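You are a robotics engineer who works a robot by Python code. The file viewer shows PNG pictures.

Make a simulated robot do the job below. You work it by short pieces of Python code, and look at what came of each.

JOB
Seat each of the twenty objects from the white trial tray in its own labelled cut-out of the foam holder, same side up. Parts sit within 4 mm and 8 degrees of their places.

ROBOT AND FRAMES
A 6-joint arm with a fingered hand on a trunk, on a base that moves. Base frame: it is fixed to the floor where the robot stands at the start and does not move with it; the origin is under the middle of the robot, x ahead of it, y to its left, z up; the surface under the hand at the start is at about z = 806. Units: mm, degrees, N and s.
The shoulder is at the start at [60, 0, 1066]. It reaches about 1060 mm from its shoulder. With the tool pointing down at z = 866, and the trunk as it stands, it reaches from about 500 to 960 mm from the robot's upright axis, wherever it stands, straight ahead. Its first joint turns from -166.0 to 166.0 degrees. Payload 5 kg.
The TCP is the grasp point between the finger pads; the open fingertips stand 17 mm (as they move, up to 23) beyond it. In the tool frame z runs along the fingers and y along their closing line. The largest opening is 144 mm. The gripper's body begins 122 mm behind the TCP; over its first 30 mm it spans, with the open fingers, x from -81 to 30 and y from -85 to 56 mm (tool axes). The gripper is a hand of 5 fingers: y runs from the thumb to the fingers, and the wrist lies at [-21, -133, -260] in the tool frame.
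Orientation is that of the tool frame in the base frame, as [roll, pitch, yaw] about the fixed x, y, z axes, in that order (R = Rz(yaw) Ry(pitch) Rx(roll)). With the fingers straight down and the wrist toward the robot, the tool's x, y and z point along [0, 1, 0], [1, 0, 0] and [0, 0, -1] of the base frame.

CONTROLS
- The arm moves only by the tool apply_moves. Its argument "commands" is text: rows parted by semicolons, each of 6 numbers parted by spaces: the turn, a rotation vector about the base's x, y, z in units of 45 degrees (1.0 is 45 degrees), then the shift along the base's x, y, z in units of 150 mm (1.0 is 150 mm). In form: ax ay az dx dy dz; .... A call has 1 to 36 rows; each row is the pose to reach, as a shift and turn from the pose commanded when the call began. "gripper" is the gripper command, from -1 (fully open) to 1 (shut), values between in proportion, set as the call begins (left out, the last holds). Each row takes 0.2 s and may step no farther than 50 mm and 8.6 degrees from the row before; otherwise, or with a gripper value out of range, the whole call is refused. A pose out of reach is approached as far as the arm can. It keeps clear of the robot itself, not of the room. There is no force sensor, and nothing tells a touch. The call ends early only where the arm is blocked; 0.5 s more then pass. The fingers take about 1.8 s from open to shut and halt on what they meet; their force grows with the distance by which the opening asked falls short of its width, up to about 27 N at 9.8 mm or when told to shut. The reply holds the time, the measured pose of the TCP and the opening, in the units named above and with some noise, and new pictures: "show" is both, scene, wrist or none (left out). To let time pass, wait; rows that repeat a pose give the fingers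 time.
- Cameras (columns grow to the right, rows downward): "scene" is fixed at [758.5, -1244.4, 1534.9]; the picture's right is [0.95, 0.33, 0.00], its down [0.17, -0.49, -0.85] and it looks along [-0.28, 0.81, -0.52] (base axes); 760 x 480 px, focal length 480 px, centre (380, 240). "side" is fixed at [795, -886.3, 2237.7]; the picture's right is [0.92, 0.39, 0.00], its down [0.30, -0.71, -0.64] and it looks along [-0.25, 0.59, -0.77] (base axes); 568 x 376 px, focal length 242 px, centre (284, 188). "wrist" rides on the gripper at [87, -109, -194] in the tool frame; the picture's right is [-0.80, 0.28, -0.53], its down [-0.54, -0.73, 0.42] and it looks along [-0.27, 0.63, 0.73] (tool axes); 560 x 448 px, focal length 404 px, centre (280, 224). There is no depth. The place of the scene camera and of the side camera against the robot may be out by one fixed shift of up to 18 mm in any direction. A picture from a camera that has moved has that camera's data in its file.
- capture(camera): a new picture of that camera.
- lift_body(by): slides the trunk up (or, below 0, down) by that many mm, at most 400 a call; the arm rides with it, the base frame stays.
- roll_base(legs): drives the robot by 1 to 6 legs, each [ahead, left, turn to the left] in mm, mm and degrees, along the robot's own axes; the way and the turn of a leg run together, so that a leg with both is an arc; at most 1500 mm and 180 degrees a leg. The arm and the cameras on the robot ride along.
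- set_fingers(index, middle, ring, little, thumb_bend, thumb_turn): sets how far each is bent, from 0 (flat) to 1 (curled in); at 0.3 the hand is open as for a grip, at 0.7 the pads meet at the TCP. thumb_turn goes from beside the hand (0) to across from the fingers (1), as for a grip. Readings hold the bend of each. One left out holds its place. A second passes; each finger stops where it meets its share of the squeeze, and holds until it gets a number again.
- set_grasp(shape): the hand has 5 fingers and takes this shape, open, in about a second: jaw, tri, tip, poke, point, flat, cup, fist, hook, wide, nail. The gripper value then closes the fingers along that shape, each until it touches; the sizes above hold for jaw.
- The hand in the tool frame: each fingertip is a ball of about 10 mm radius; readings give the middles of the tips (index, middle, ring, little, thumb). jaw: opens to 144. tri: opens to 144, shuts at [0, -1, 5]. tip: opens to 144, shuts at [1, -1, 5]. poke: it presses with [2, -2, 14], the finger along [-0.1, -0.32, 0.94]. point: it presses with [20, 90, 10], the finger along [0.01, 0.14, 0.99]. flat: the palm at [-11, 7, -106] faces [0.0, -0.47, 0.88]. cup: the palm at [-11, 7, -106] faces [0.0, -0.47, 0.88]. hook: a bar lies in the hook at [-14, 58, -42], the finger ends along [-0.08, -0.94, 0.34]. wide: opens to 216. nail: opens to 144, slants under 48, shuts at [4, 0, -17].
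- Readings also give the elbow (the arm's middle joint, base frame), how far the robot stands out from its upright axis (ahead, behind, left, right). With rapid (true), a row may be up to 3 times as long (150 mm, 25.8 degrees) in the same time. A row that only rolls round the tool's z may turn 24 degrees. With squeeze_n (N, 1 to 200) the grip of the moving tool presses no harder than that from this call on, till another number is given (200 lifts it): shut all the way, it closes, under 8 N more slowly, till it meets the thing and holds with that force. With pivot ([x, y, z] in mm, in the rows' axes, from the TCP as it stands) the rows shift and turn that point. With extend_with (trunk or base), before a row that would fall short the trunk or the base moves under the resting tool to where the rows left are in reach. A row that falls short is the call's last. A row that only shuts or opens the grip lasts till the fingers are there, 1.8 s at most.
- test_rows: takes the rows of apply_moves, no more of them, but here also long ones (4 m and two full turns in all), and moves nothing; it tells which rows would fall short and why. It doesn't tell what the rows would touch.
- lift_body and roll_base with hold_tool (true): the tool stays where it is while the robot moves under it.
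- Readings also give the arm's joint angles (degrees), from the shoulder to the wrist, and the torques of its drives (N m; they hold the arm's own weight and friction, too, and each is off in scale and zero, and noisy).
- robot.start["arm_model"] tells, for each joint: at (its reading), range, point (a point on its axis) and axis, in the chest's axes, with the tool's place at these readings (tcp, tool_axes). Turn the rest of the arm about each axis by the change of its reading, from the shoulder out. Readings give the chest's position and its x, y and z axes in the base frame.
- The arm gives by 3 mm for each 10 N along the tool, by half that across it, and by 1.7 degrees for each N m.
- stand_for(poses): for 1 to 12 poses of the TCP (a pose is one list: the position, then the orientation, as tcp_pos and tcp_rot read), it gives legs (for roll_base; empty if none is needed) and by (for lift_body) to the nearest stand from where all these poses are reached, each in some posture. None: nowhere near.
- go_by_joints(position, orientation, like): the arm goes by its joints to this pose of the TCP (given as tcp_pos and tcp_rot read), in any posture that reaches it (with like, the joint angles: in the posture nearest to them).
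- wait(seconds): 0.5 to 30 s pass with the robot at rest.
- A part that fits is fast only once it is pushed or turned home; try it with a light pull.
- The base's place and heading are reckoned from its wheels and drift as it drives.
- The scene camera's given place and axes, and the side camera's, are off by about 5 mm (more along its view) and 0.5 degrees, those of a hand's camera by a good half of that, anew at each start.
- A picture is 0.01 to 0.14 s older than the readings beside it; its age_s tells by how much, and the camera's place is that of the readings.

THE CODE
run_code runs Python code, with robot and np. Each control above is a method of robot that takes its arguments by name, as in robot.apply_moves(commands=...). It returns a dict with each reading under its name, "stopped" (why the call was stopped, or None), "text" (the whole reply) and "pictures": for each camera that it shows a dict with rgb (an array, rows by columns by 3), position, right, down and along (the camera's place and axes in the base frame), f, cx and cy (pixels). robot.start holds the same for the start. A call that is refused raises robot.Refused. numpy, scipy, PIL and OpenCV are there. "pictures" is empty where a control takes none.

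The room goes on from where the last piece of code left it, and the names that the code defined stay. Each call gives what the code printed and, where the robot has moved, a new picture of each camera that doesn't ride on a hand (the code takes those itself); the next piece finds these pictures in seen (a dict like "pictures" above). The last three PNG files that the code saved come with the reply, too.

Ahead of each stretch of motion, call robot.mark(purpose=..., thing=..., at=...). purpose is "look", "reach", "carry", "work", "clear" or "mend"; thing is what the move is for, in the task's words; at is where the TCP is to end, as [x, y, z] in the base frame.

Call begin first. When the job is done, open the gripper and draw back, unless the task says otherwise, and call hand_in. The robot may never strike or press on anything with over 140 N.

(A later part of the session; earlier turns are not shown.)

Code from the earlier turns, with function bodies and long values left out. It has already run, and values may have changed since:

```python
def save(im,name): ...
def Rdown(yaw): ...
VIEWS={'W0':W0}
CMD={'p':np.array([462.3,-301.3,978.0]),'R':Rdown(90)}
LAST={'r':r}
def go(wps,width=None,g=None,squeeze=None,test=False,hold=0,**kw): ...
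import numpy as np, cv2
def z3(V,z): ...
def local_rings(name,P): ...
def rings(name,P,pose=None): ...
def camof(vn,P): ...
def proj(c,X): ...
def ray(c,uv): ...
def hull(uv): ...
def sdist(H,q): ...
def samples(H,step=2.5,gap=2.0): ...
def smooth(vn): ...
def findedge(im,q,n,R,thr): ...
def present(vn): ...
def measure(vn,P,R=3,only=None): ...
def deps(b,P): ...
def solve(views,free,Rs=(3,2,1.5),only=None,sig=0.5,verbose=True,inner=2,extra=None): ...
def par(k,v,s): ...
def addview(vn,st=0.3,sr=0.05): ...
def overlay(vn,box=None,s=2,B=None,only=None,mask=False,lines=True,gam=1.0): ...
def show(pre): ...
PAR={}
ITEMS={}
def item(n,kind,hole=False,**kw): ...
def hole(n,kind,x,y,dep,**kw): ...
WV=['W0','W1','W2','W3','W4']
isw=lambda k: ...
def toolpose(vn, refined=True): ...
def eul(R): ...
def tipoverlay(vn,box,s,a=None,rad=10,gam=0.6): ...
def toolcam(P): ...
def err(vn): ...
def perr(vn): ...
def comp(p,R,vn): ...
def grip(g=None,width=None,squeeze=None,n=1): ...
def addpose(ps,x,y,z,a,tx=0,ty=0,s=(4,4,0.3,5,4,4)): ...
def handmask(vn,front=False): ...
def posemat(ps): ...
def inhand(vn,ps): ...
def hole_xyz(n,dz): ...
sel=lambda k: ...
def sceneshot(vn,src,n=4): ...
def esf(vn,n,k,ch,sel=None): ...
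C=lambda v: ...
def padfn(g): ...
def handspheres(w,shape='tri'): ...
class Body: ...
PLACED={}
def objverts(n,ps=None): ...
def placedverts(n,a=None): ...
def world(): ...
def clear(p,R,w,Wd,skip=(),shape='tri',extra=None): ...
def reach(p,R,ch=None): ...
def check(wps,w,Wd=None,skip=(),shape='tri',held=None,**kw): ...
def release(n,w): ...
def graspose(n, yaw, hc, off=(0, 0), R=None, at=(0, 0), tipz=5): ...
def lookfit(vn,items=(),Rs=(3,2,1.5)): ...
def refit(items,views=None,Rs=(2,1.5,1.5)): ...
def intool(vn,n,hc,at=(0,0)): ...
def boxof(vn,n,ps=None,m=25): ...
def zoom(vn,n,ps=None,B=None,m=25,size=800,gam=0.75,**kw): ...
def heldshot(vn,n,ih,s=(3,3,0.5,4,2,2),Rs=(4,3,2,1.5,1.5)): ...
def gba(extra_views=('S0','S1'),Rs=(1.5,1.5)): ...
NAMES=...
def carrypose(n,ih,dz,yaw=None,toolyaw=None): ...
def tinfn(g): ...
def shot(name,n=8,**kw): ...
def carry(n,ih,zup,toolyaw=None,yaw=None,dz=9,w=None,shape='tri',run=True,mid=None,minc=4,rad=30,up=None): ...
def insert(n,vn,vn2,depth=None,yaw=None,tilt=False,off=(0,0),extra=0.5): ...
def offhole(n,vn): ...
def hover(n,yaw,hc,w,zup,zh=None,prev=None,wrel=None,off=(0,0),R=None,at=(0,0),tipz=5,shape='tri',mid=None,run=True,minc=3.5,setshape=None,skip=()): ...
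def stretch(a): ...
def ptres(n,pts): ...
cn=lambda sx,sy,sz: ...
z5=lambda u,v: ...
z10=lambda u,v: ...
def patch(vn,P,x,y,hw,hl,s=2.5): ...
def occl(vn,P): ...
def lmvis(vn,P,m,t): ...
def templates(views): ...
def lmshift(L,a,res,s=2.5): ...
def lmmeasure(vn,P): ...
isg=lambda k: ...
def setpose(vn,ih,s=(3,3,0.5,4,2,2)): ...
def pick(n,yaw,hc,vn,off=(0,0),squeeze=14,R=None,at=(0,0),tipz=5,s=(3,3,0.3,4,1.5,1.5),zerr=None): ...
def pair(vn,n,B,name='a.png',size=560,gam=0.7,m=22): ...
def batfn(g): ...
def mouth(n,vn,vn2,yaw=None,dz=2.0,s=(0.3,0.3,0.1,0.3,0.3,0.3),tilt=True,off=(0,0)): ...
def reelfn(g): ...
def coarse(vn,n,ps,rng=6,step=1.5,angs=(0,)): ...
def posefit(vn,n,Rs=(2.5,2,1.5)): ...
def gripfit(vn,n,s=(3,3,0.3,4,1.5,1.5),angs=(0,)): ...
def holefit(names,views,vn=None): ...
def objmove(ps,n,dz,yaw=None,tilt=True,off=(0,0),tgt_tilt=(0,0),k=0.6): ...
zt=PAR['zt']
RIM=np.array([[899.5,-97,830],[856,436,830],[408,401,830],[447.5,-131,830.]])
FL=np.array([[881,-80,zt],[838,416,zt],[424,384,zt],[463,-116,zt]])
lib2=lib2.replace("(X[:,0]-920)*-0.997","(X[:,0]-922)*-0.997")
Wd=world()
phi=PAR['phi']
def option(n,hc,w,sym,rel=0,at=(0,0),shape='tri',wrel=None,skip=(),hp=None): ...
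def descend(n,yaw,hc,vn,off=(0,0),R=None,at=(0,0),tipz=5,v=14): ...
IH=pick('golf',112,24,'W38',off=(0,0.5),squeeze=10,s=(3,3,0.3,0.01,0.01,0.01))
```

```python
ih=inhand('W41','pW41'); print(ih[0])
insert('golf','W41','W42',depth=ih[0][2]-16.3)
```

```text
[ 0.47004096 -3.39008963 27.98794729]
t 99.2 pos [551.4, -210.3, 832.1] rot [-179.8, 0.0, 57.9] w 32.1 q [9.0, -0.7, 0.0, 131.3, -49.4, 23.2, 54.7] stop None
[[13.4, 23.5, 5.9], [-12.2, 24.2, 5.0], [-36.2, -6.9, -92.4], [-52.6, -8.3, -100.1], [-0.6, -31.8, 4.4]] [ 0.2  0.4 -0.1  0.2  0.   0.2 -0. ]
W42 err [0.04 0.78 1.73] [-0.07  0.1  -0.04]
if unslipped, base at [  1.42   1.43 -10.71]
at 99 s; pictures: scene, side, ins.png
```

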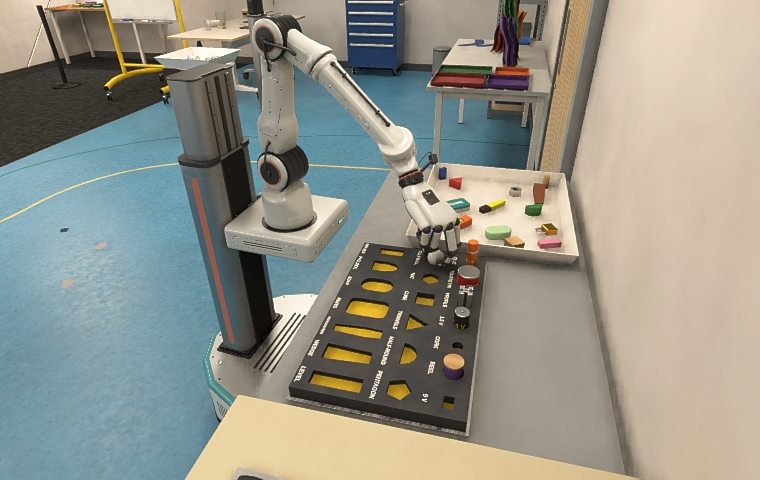

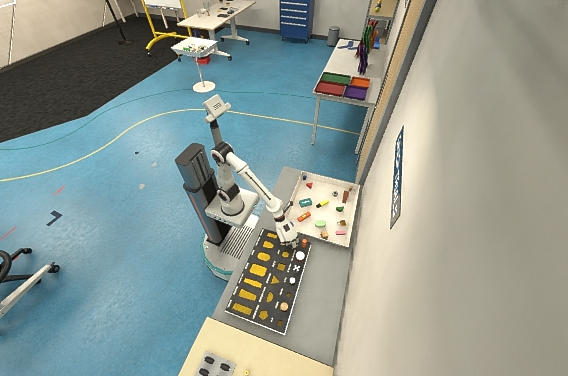

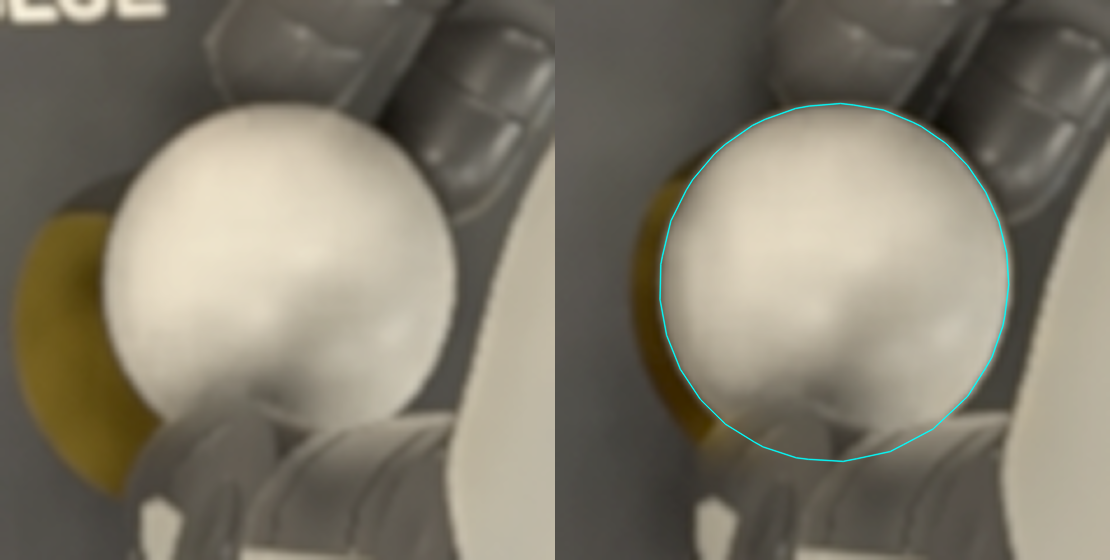

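```python
def release(n,w):
    robot.mark(purpose='clear',thing=NAMES[n],at=CMD['p'].round().tolist())
    r=grip(width=w); PLACED[n]=1; vn='R'+n
    p=shot(vn); WV.remove(vn); ps='p9'+n
    addpose(ps,*hole_xyz(n,-PAR['h_'+n+'.dep']),PAR['phi']+PLACEA.get(n,0)); p['posed']=[(n,ps)]; p['skip']={n}
    solve([vn],lambda k:k.startswith(vn+':'),Rs=(2,1.5),inner=1,verbose=False)
    save(zoom(vn,n,ps,size=480,m=20),'rel.png'); return r
PLACEA={}
if hover('cube',PAR['cube.a']+180,28,52,(912,905),prev='golf',wrel=52):
    B=lookfit('W43'); B=refit(['cube','soap','eraser','padlock']); intool('W43','cube',28)
    save(overlay('W43',B=B,s=1.6),'a.png')
```

```text
clearance (12.7, 'glue', 'fing', [612.0, -163.0, 910.0]) unreach []
at grasp (6.8, 'wall3', 'thumb') True [  6.  32.   0.  89.  30.  46. -86.] target [736.6 -64.4 819.9]
t 100.7 pos [551.3, -210.4, 832.2] rot [-179.8, -0.1, 57.9] w 51.1 q [9.0, -0.7, 0.0, 131.3, -49.3, 23.2, 54.7] stop None
[[11.3, 36.4, 6.0], [-11.2, 35.7, 4.7], [-34.5, -9.3, -82.6], [-52.0, -11.5, -89.4], [0.4, -37.3, 3.6]] [0.55, 0.56, 0.97, 0.97, 0.56, 1.0]
t 104.2 pos [736.0, -66.6, 849.7] rot [-179.8, -0.2, 129.2] w 51.3 q [6.4, 29.4, 0.0, 87.9, 26.7, 49.4, -83.8] stop None
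[[11.3, 36.4, 6.0], [-11.2, 35.7, 4.7], [-35.2, -10.3, -79.1], [-51.5, -11.5, -88.9], [0.4, -37.3, 3.6]]
{} W43:413/0.26
W43 err [-2.41 -0.94  0.17] [-0.08  0.27  0.1 ]
cube. x=736.68(0.04) y=-64.33(0.02) a=-50.74(0.09) l=39.02(0.04) h=38.08(0.06)
soap. x=685.09(0.05) y=11.20(0.04) a=24.27(0.12) l=76.76(0.22) w=45.25(0.09) r=22.35(0.24) h=24.06(0.13) b=3.46(0.16)
eraser. x=830.17(0.07) y=1.39(0.04) a=25.29(0.11) l=61.59(0.13) w=23.57(0.07) h=15.86(0.06)
padlock. x=814.09(0.15) y=73.13(0.09) a=210.83(0.25) l=32.72(0.23) w=38.75(0.11) h=18.21(0.10)
cube in tool [-0.3  1.5 35.3]
at 104 s; pictures: scene, side, rel.png, a.png
```

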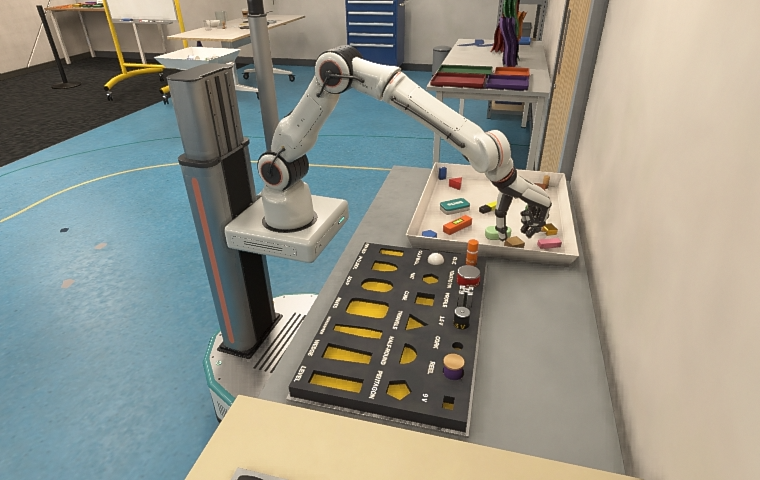

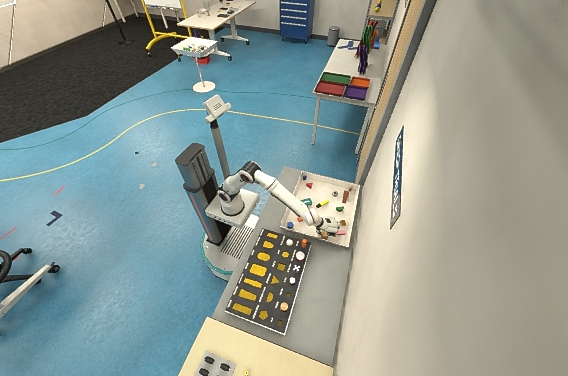

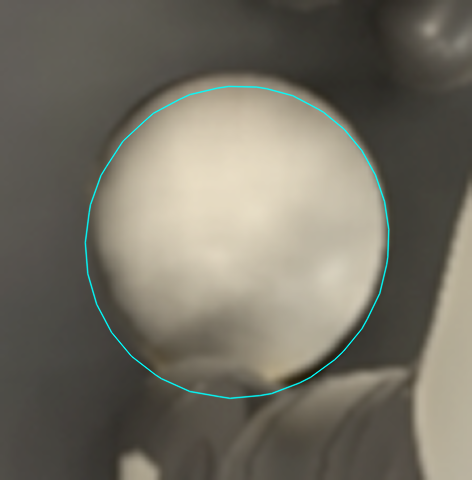

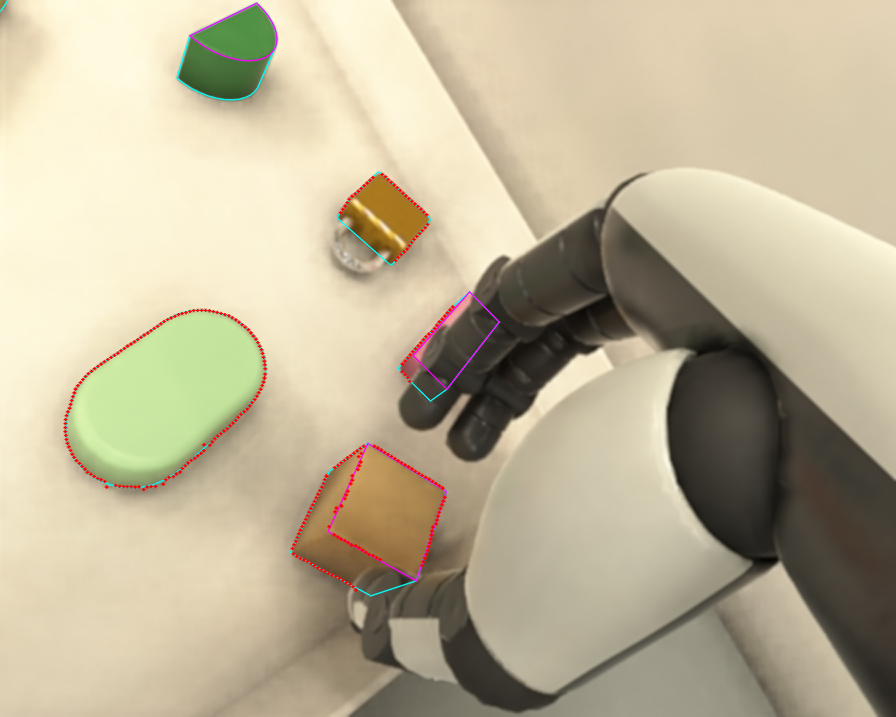

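```python
IH=pick('cube',PAR['cube.a']+180,28,'W43',off=(0,-0.5))
PLACEA['cube']=-90
if IH is not None and LAST['r']['width']>30 and carry('cube',IH,(925,925),yaw=PAR['phi']-90,dz=7):
    B=heldshot('W46','cube',IH); templates(['W46']); save(overlay('W46',B=B,s=1.6),'c.png'); pair('W46','cube',B)
```

```text
t 105.3 pos [737.8, -63.5, 818.8] rot [-179.8, -0.1, 129.2] w 51.3 q [6.2, 31.5, 0.0, 89.2, 30.1, 46.2, -86.1] stop None
{} W44:351/0.26
W44 err [-2.68 -0.41 -0.14] [-0.02  0.17  0.06]
cube in tool [-0.8  0.2  4.5]
t 106.4 pos [737.9, -63.6, 818.9] rot [-179.8, -0.1, 129.2] w 35.0 q [6.2, 31.5, 0.0, 89.2, 30.2, 46.2, -86.1] stop None
[[12.2, 26.8, 5.6], [-11.8, 28.1, 6.1], [-35.4, -9.1, -81.9], [-51.3, -10.8, -91.1], [-0.2, -29.2, 4.5]] [0.6, 0.6, 0.96, 0.98, 0.6, 1.0]
W45 err [-2.44 -0.29  0.13] [0.   0.14 0.07]
coarse [1475.9   -1.5   -1.5    0. ]
{} W45:86/0.20
pW45. x=735.47(0.18) y=-65.41(0.10) z=787.11(0.26) a=-49.45(0.30) tx=-0.34(0.34) ty=0.14(0.31)
cube. x=736.68(0.04) y=-64.33(0.02) a=-50.74(0.09) l=39.02(0.04) h=38.08(0.06)
in hand [-0.8  -1.65 32.54]
clearance (2.5, 'wall3', 'obj', [739.0, -63.0, 820.0]) unreach []
tool [ 563. -374.  855.] [179.78  -0.27  93.07]
at 106 s; pictures: scene, side, grip.png
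```

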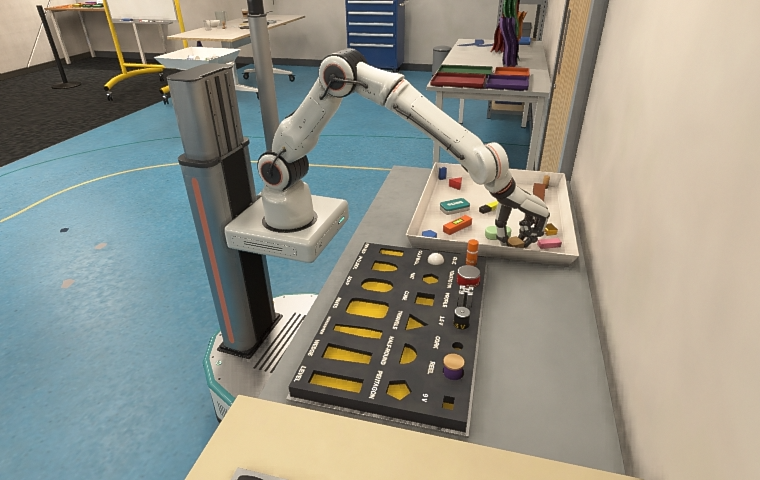

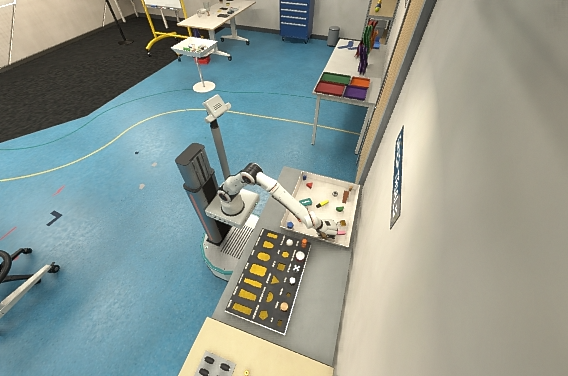

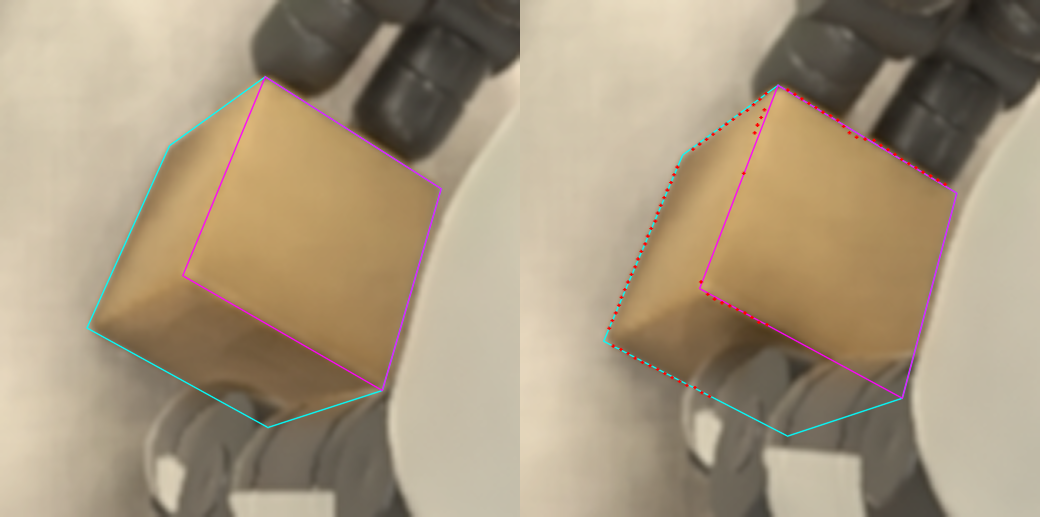

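```python
if carry('cube',IH,(925,925),yaw=PAR['phi']-90,dz=7,minc=2):
    B=heldshot('W46','cube',IH); templates(['W46']); save(overlay('W46',B=B,s=1.6),'c.png'); pair('W46','cube',B)
```

```text
clearance (2.5, 'wall3', 'obj', [739.0, -63.0, 820.0]) unreach []
tool [ 563. -374.  855.] [179.78  -0.27  93.07]
t 110.4 pos [562.3, -374.4, 855.9] rot [179.9, -0.4, 93.0] w 33.4 q [39.4, 12.6, 0.0, 111.2, 33.9, 41.6, -85.4] stop None
[[12.1, 25.6, 5.4], [-12.1, 26.9, 4.5], [-34.3, -5.7, -93.9], [-51.8, -6.7, -99.8], [-0.2, -29.2, 4.5]]
{'W46': (2, 0.26)} W46:308/0.31
W46 err [-1.08 -0.21 -0.32] [ 0.06  0.13 -0.11]
pW46. x=560.01(0.20) y=-374.79(0.12) z=823.09(0.35) a=-85.39(0.24) tx=-0.86(0.19) ty=0.30(0.23)
moved in hand [-0.31  0.1   0.59  0.42 -0.98  0.16] off hole [-0.2   0.05  7.48]
at 110 s; pictures: scene, side, c.png, a.png
```

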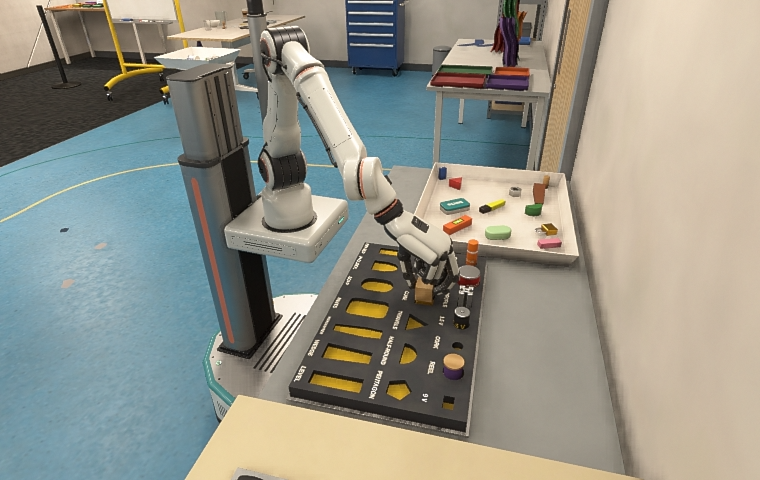

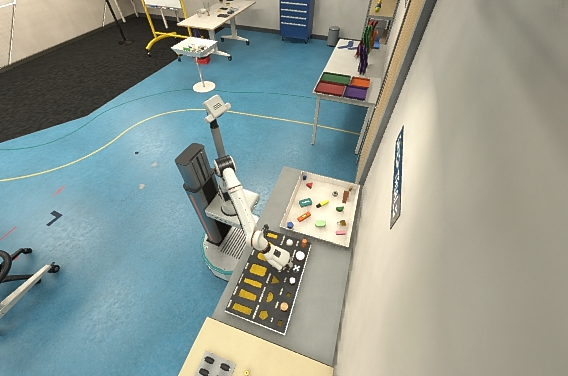

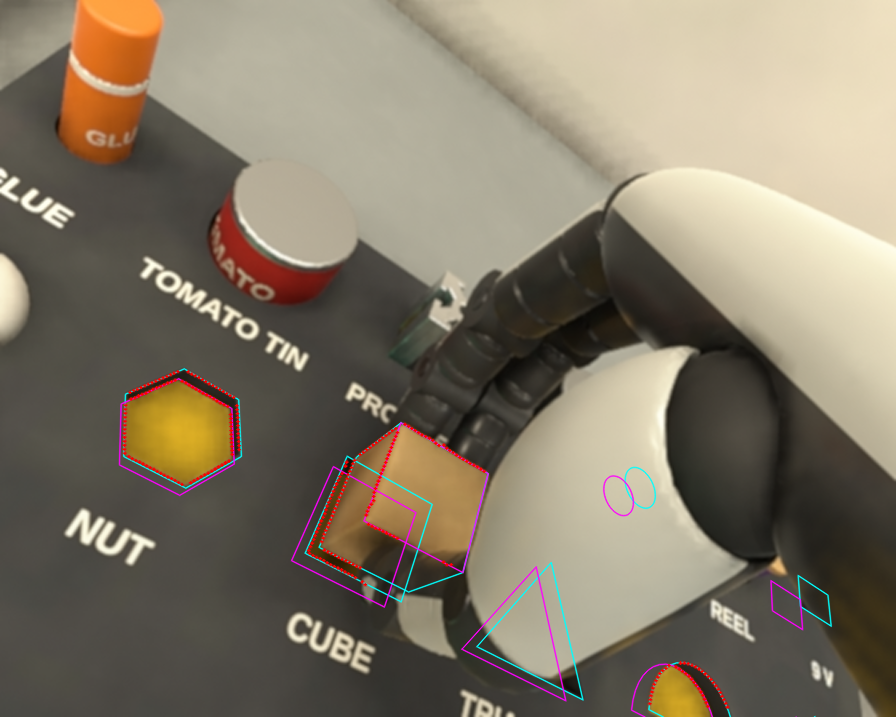

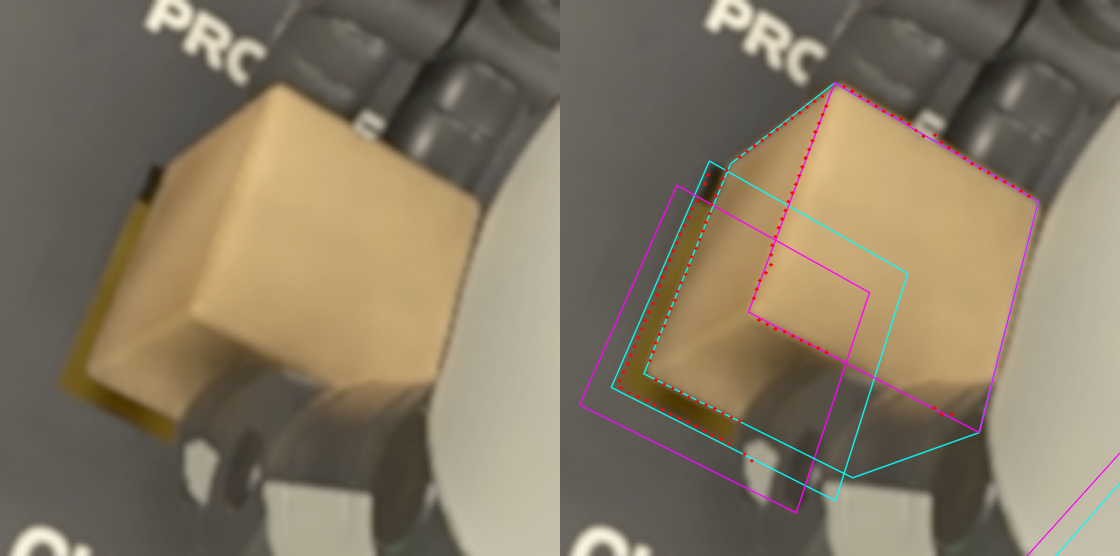

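```python
def holefit(names,vn):
    ih=inhand(vn,'p'+vn); n=VIEWS[vn]['held']
    vs=[v for v in WV if 'placed' in VIEWS[v] and VIEWS[v]['position'][1]<0 or int(v[1:])<10]+['S0','S1']
    B=solve(vs,lambda k:k.split('.')[0] in names or k.startswith(vn+':') or k.startswith('T'),Rs=(2,1.5),inner=1,verbose=False)
    for m in names: show(m+'.')
    setpose(vn,ih); perr(vn); print('off hole',np.round(offhole(n,vn),2),'yaw',round(PAR['p'+vn+'.a']-PAR['phi'],2))
holefit(['h_cube','h_nut','h_half'],'W46')
if np.linalg.norm(offhole('cube','W46')[:2])<2: insert('cube','W46','W47',extra=0)
```

```text
h_cube. x=560.34(0.06) y=-374.90(0.07) dep=14.32(0.20) l=42.66(0.10)
h_nut. x=554.16(0.04) y=-293.53(0.03) dep=8.98(0.14) R=22.59(0.04)
h_half. x=574.13(0.33) y=-557.92(0.19) dep=10.94(0.20) w=58.81(0.50) l=29.94(0.68)
W46 err [-1.04 -0.32 -0.36] [ 0.08  0.12 -0.14]
off hole [-0.29  0.02  7.43] yaw -89.7
t 111.5 pos [563.3, -374.5, 833.9] rot [-180.0, -0.4, 93.0] w 33.4 q [39.4, 14.4, 0.0, 112.3, 37.5, 39.3, -88.4] stop None
[[12.1, 25.6, 5.4], [-12.1, 26.9, 4.5], [-34.3, -5.7, -93.9], [-51.8, -6.7, -99.8], [-0.2, -29.2, 4.5]] [ 0.7 -0.8 -0.   0.6  0.1  0.  -0.1]
W47 err [-1.49 -0.06  1.11] [ 0.16  0.13 -0.09]
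if unslipped, base at [ -0.35   0.29 -13.07]
at 112 s; pictures: scene, side, ins.png
```

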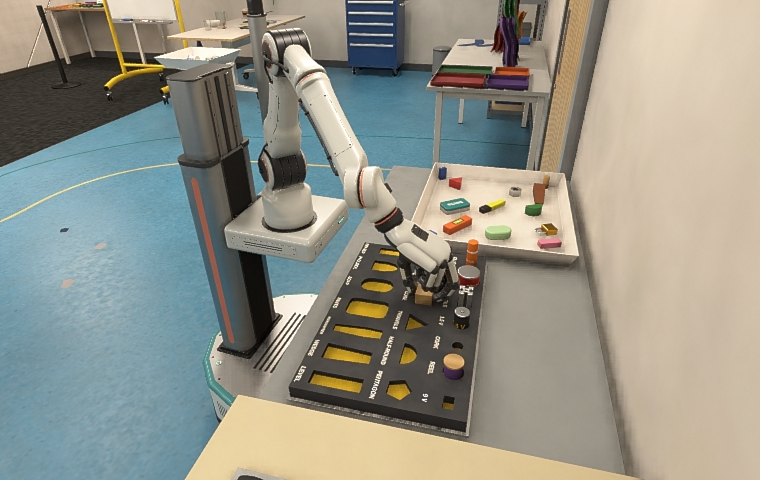

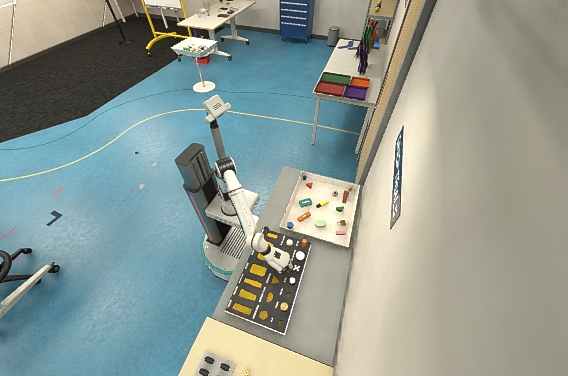

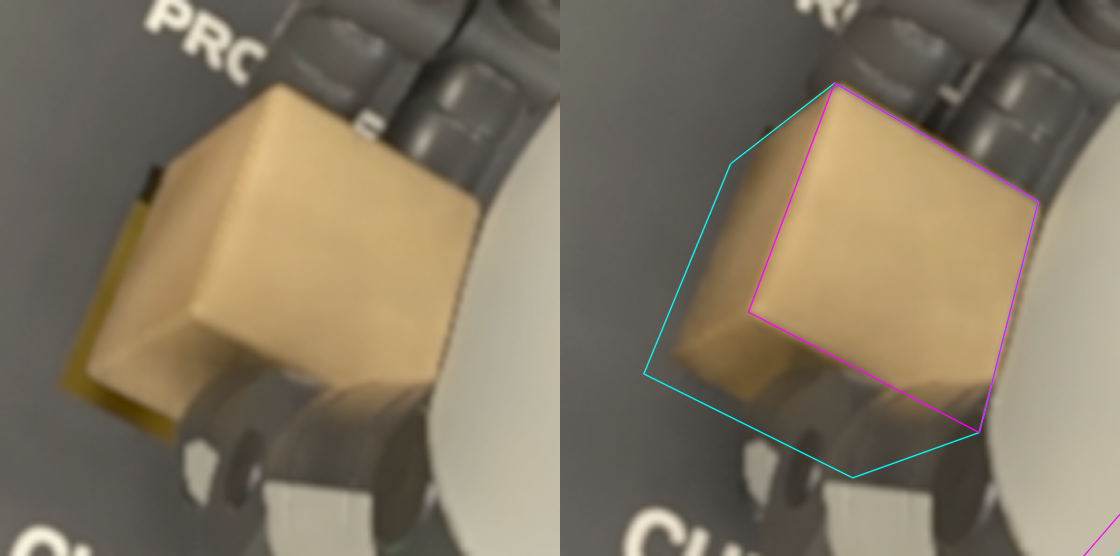

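```python
ITEMS['pent']['vec']=[-1,0,1]
if hover('pent',PAR['pent.a']+90,21,48,(885,880),zh=850,prev='cube',wrel=49,off=(0,1)):
    B=lookfit('W48'); B=refit(['pent','level']); intool('W48','pent',21)
    save(overlay('W48',B=B,s=1.6),'a.png')
```

```text
clearance (9.0, 'profile', 'fing', [563.0, -374.0, 833.0]) unreach []
at grasp (1.7, 'wall2', 'thumb') True [ 10.  -5.   0. 139.  49.  27. -88.] target [499.5 -82.7 812.9]
t 113.2 pos [563.3, -374.7, 833.6] rot [179.9, -0.4, 93.0] w 46.7 q [39.4, 14.4, 0.0, 112.4, 37.7, 39.2, -88.5] stop None
[[12.6, 35.8, 6.3], [-11.7, 34.0, 6.9], [-35.6, -9.4, -79.8], [-52.4, -10.9, -89.4], [0.3, -36.2, 5.4]] [0.56, 0.56, 0.96, 0.97, 0.57, 1.0]
t 115.8 pos [500.0, -82.4, 850.5] rot [-179.8, 0.1, 112.7] w 46.7 q [9.3, -9.4, 0.0, 137.0, 36.4, 31.4, -75.9] stop None
[[12.6, 35.8, 6.3], [-11.7, 34.6, 5.9], [-35.0, -9.6, -77.5], [-51.6, -11.6, -87.6], [0.3, -36.2, 5.4]]
{} W48:602/0.21
W48 err [-1.16  0.56  0.94] [-0.25  0.1  -0.09]
pent. x=500.49(0.04) y=-82.42(0.02) a=23.01(0.12) R=23.65(0.03) h=27.59(0.14)
level. x=563.72(0.03) y=22.52(0.03) a=57.97(0.03) l=98.57(0.06) w=29.27(0.03) h=21.64(0.06)
pent in tool [-0.7  0.7 43.1]
at 116 s; pictures: scene, side, rel.png, a.png
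```

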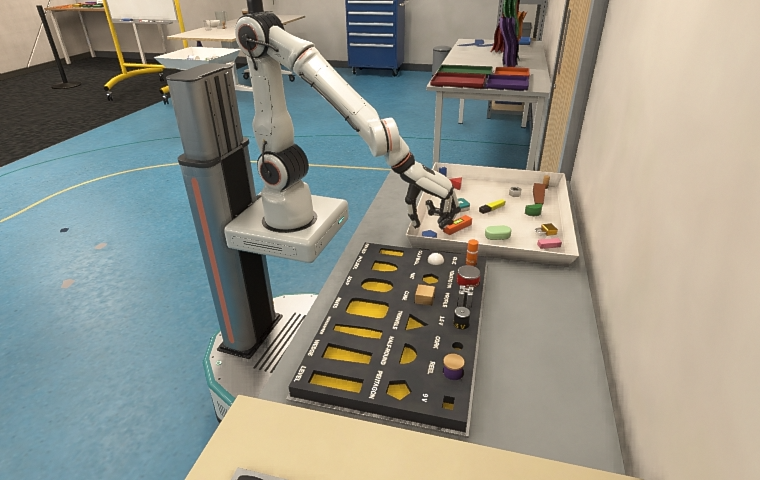

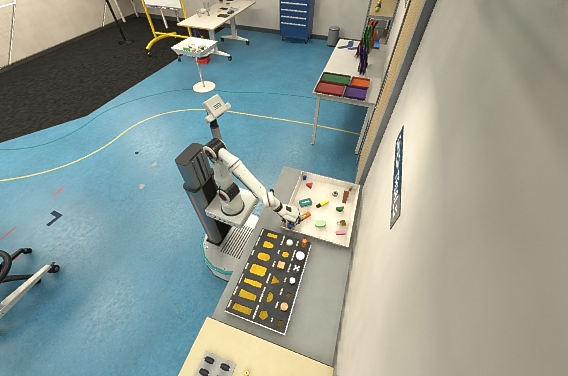

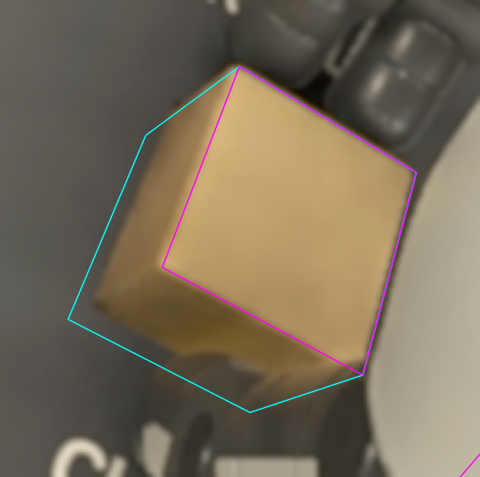

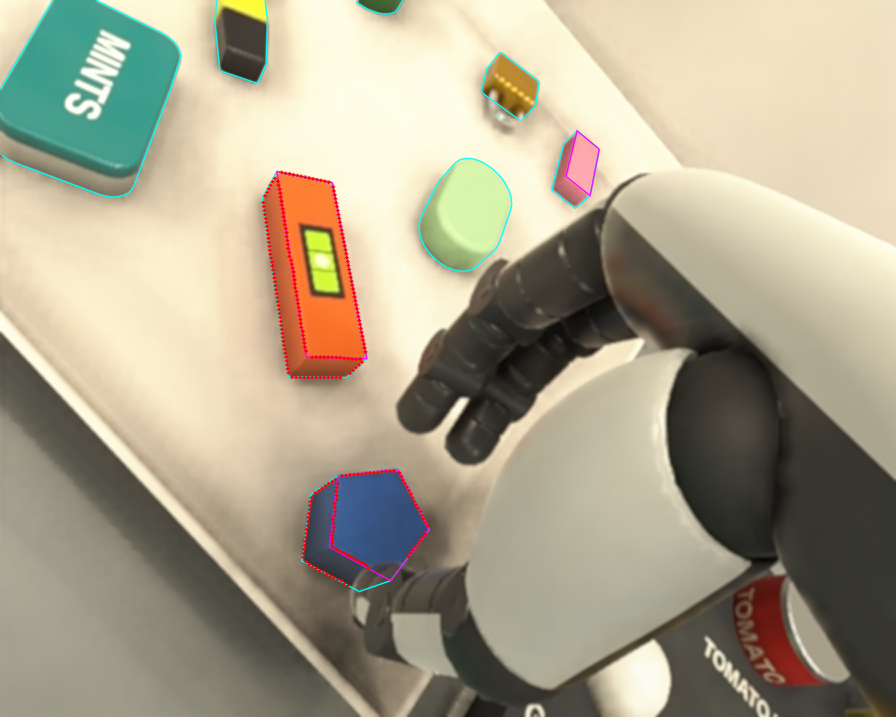

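```python
IH=pick('pent',PAR['pent.a']+90,21,'W48',off=(0,-1.8),squeeze=12)
```

```text
t 117.0 pos [501.4, -80.6, 813.6] rot [-179.9, 0.0, 112.7] w 46.7 q [9.1, -4.7, 0.0, 138.9, 49.0, 26.3, -86.7] stop None
{} W49:544/0.24
W49 err [-1.77  0.78  0.11] [-0.08 -0.01 -0.14]
pent in tool [-0.9 -1.5  4.4]
t 118.1 pos [501.3, -80.4, 813.4] rot [-179.9, 0.0, 112.7] w 29.9 q [9.1, -4.7, 0.0, 138.9, 49.1, 26.2, -86.8] stop None
[[13.2, 24.4, 6.2], [-12.3, 26.3, 5.9], [-35.1, -9.7, -82.3], [-51.0, -10.3, -91.1], [-0.2, -27.8, 4.4]] [0.62, 0.61, 0.97, 0.98, 0.61, 1.0]
W50 err [-1.62  0.85 -0.21] [-0.07 -0.07 -0.15]
coarse [1014.2    1.5    0.     0. ]
{} W50:87/0.21
pW50. x=501.59(0.25) y=-83.30(0.19) z=786.87(0.27) a=21.13(0.51) tx=-1.35(0.53) ty=0.75(0.41)
pent. x=500.49(0.04) y=-82.42(0.02) a=23.01(0.12) R=23.65(0.03) h=27.59(0.14)
in hand [-2.11 -1.05 25.13]
at 118 s; pictures: scene, side, grip.png
```

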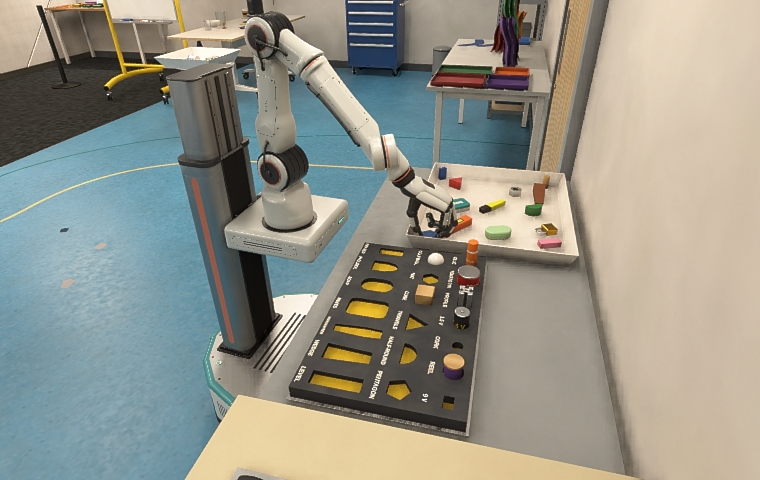

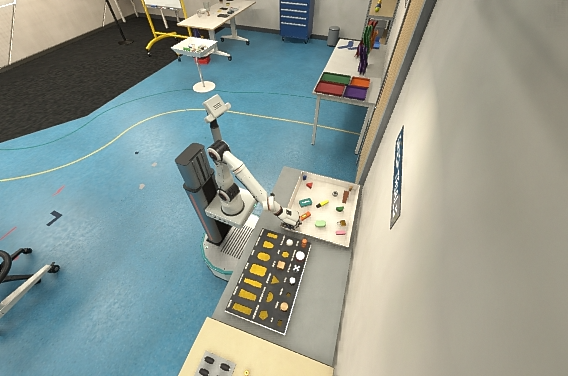

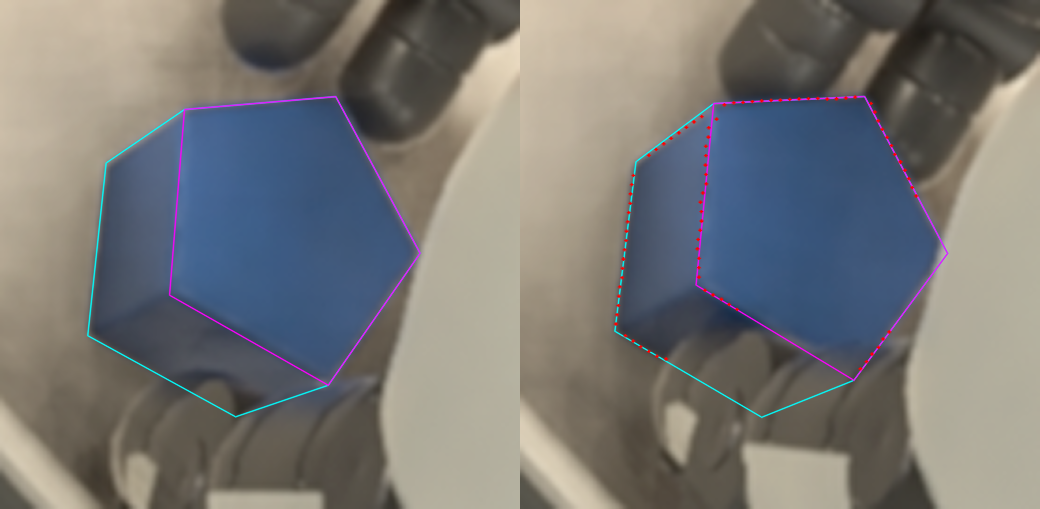

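```python
if carry('pent',IH,(893,890),yaw=PAR['phi'],dz=7,minc=2):
    B=heldshot('W51','pent',IH); templates(['W51']); holefit(['h_pent','h_half','h_level','h_tri'],'W51'); save(overlay('W51',B=B,s=1.6),'c.png'); pair('W51','pent',B)
```

```text
clearance (9.2, 'wall3', 'obj', [503.0, -82.0, 812.0]) unreach []
tool [ 580. -648.  848.] [178.75  -0.86  96.02]
t 122.3 pos [579.9, -649.7, 848.6] rot [179.0, -0.8, 96.1] w 30.9 q [56.8, 49.7, 0.0, 55.2, 18.4, 73.4, -97.8] stop None
[[13.2, 24.4, 6.2], [-12.5, 26.3, 5.2], [-35.9, -6.8, -92.7], [-51.9, -8.5, -100.7], [0.2, -27.0, 3.9]]
{'W51': (1, 1.22)} W51:319/0.28
W51 err [-1.43  0.27 -0.47] [-0.02  0.18  0.12]
pW51. x=579.07(0.29) y=-648.86(0.15) z=823.14(0.38) a=5.63(0.43) tx=0.55(0.33) ty=0.33(0.38)
moved in hand [0.6  0.84 0.69 1.21 0.6  0.12] off hole [0.42 1.29 7.53]
h_pent. x=578.78(0.08) y=-650.24(0.07) dep=10.82(0.14) R=25.68(0.07)
h_half. x=573.88(0.05) y=-557.97(0.07) dep=10.94(0.10) w=59.14(0.12) l=30.62(0.08)
h_level. x=459.94(0.36) y=-668.63(0.15) dep=11.12(0.37) l=102.66(0.71) w=32.95(0.30)
h_tri. x=559.45(0.34) y=-462.73(0.27) dep=10.96(0.62) R=32.91(0.44)
W51 err [-1.81  0.21  0.05] [-0.05  0.17  0.11]
off hole [-0.09  1.3   8.05] yaw 1.33
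at 122 s; pictures: scene, side, c.png, a.png
```

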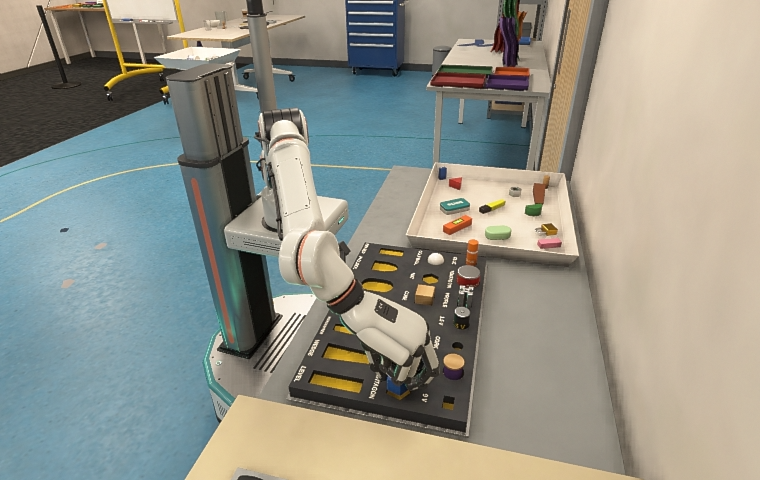

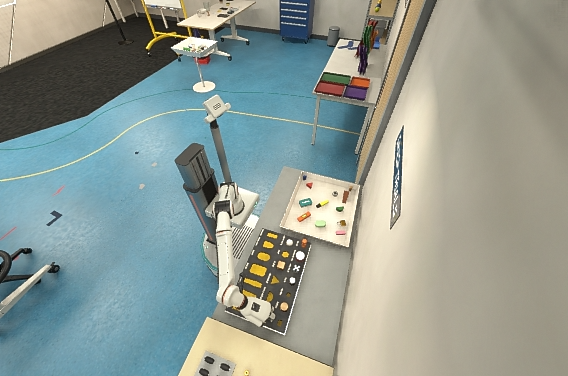

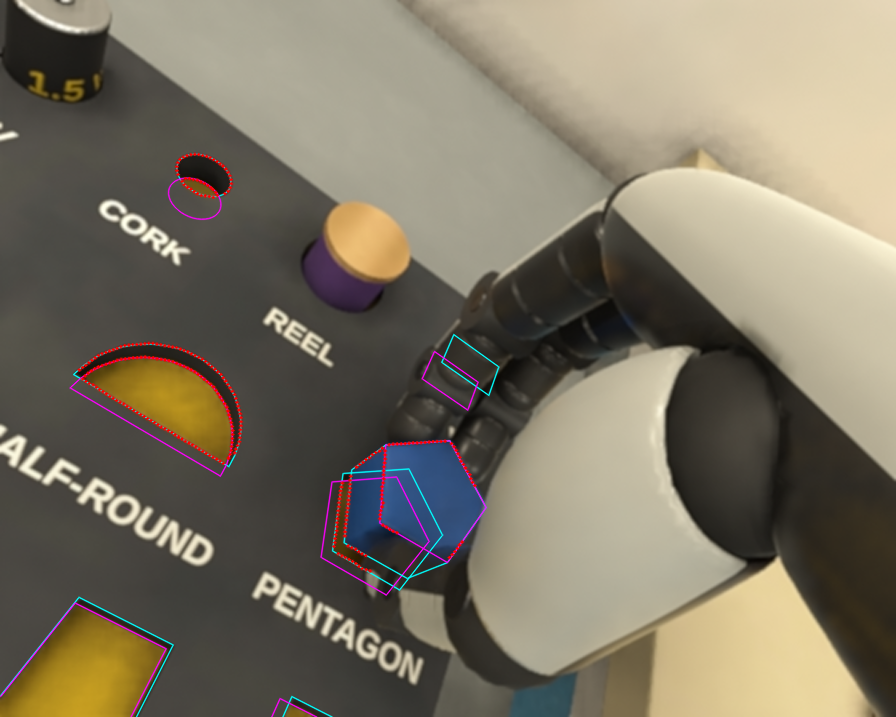

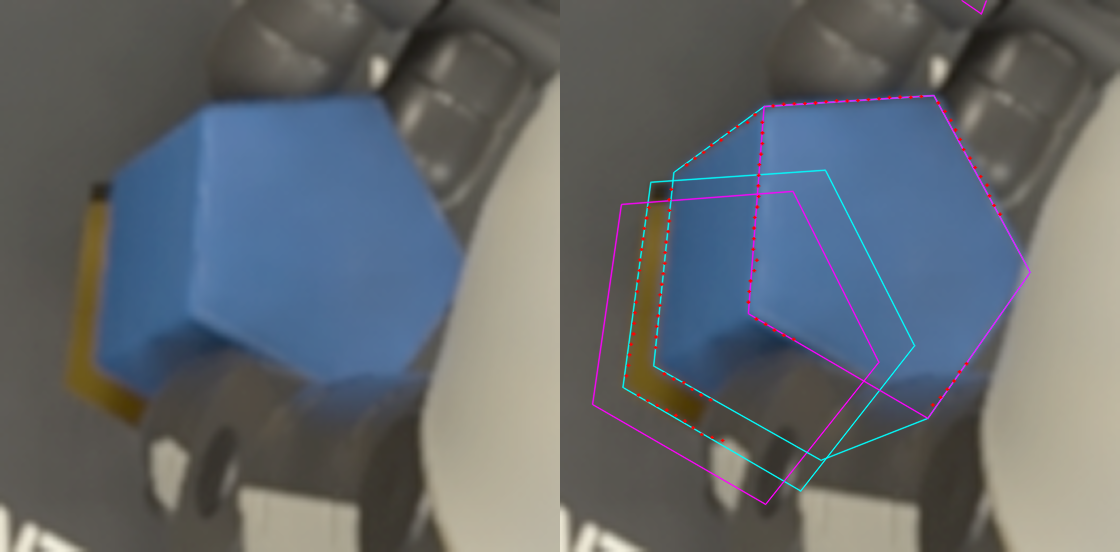

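```python
def maxdepth(n,vn):
    ih=inhand(vn,'p'+vn); return min(PAR['h_'+n+'.dep'],ih[0][2]-15.6)
print(maxdepth('pent','W51')); insert('pent','W51','W52',depth=maxdepth('pent','W51'),yaw=PAR['phi'])
```

```text
8.550016445568472
t 123.2 pos [579.0, -649.3, 831.0] rot [179.0, -0.9, 94.8] w 31.1 q [56.7, 49.9, 0.0, 57.2, 19.8, 70.4, -97.0] stop None
[[13.2, 24.4, 6.2], [-12.5, 26.3, 5.2], [-35.9, -6.8, -92.7], [-51.9, -8.5, -100.7], [0.2, -27.0, 3.9]] [ 0.2  2.   0.1  0.5 -0.3 -0.   0. ]
W52 err [-2.47  0.7   0.66] [0.14 0.27 0.09]
if unslipped, base at [-1.08  0.83 -7.91]
at 123 s; pictures: scene, side, ins.png
```

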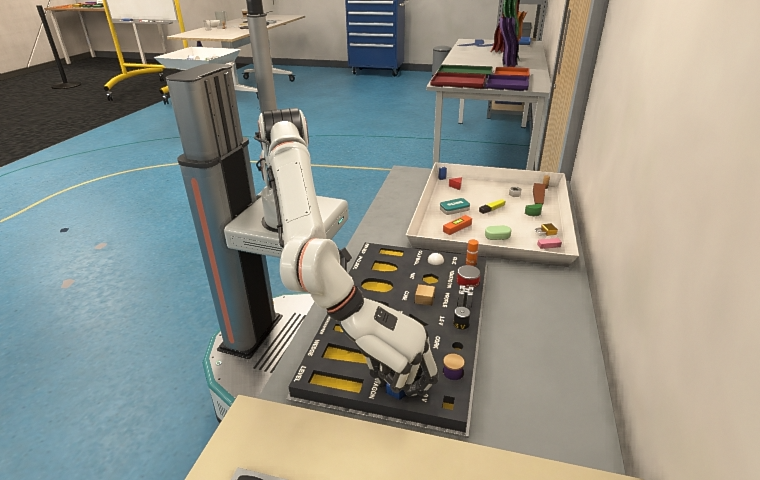

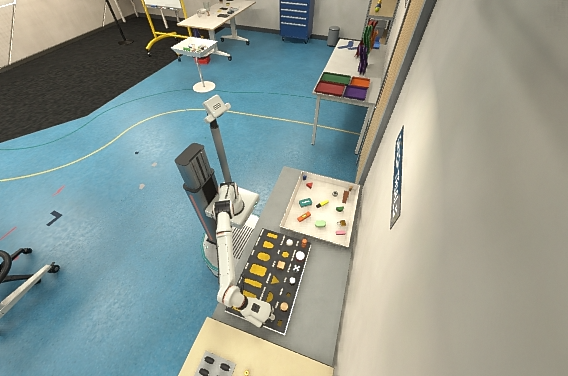

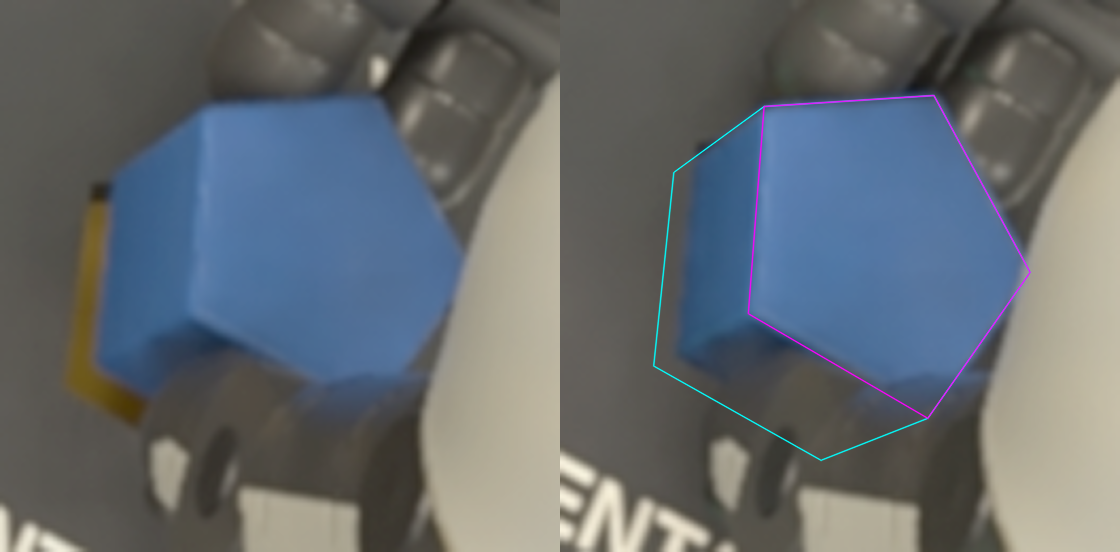

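```python
if hover('tri',PAR['tri.a']+90,21,56,(895,895),zh=852,prev='pent',wrel=44,off=(0,-2)):
    p=shot('W53'); p['skip']={'tri','v9'}
    B=solve(['W53'],lambda k:k.startswith('W53:'),Rs=(3,2,1.5),inner=1); perr('W53'); p['skip']={'v9'}
    for v in['W31','W32','W33']: VIEWS[v].setdefault('skip',set()).add('v9')
    B=refit(['tri']); intool('W53','tri',21)
    save(overlay('W53',B=B,s=1.6),'a.png')
```

```text
clearance (24.4, 'tri', 'fing', [508.0, 313.0, 852.0]) unreach []
at grasp (28.0, 'wall1', 'fing') True [-35.  19.   0. 109.  38.  30. -75.] target [506.7 312.6 812.9]
t 124.7 pos [579.3, -649.1, 830.9] rot [179.1, -0.9, 94.8] w 46.3 q [56.7, 49.9, 0.0, 57.1, 19.7, 70.4, -97.0] stop None
[[11.8, 32.0, 5.7], [-11.6, 31.9, 5.1], [-35.3, -9.6, -79.6], [-52.6, -11.2, -90.0], [-0.2, -34.7, 3.4]] [0.57, 0.58, 0.96, 0.97, 0.56, 1.0]
t 131.0 pos [507.9, 312.4, 852.3] rot [-179.9, -0.1, 155.3] w 56.7 q [-34.4, 15.8, 0.0, 107.3, 29.8, 34.5, -69.0] stop None
[[10.9, 38.1, 5.2], [-12.8, 38.0, 4.7], [-35.1, -10.1, -78.0], [-51.8, -12.1, -87.5], [-0.2, -38.9, 4.1]]
{} W53:46/0.23
W53 err [-0.33  1.07 -0.5 ] [-0.02  0.21 -0.06]
tri. x=505.87(0.04) y=310.79(0.05) a=65.41(0.11) R=30.50(0.06) h=28.53(0.08)
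tri in tool [ 0.2 -3.6 43.6]
at 131 s; pictures: scene, side, rel.png, a.png
```

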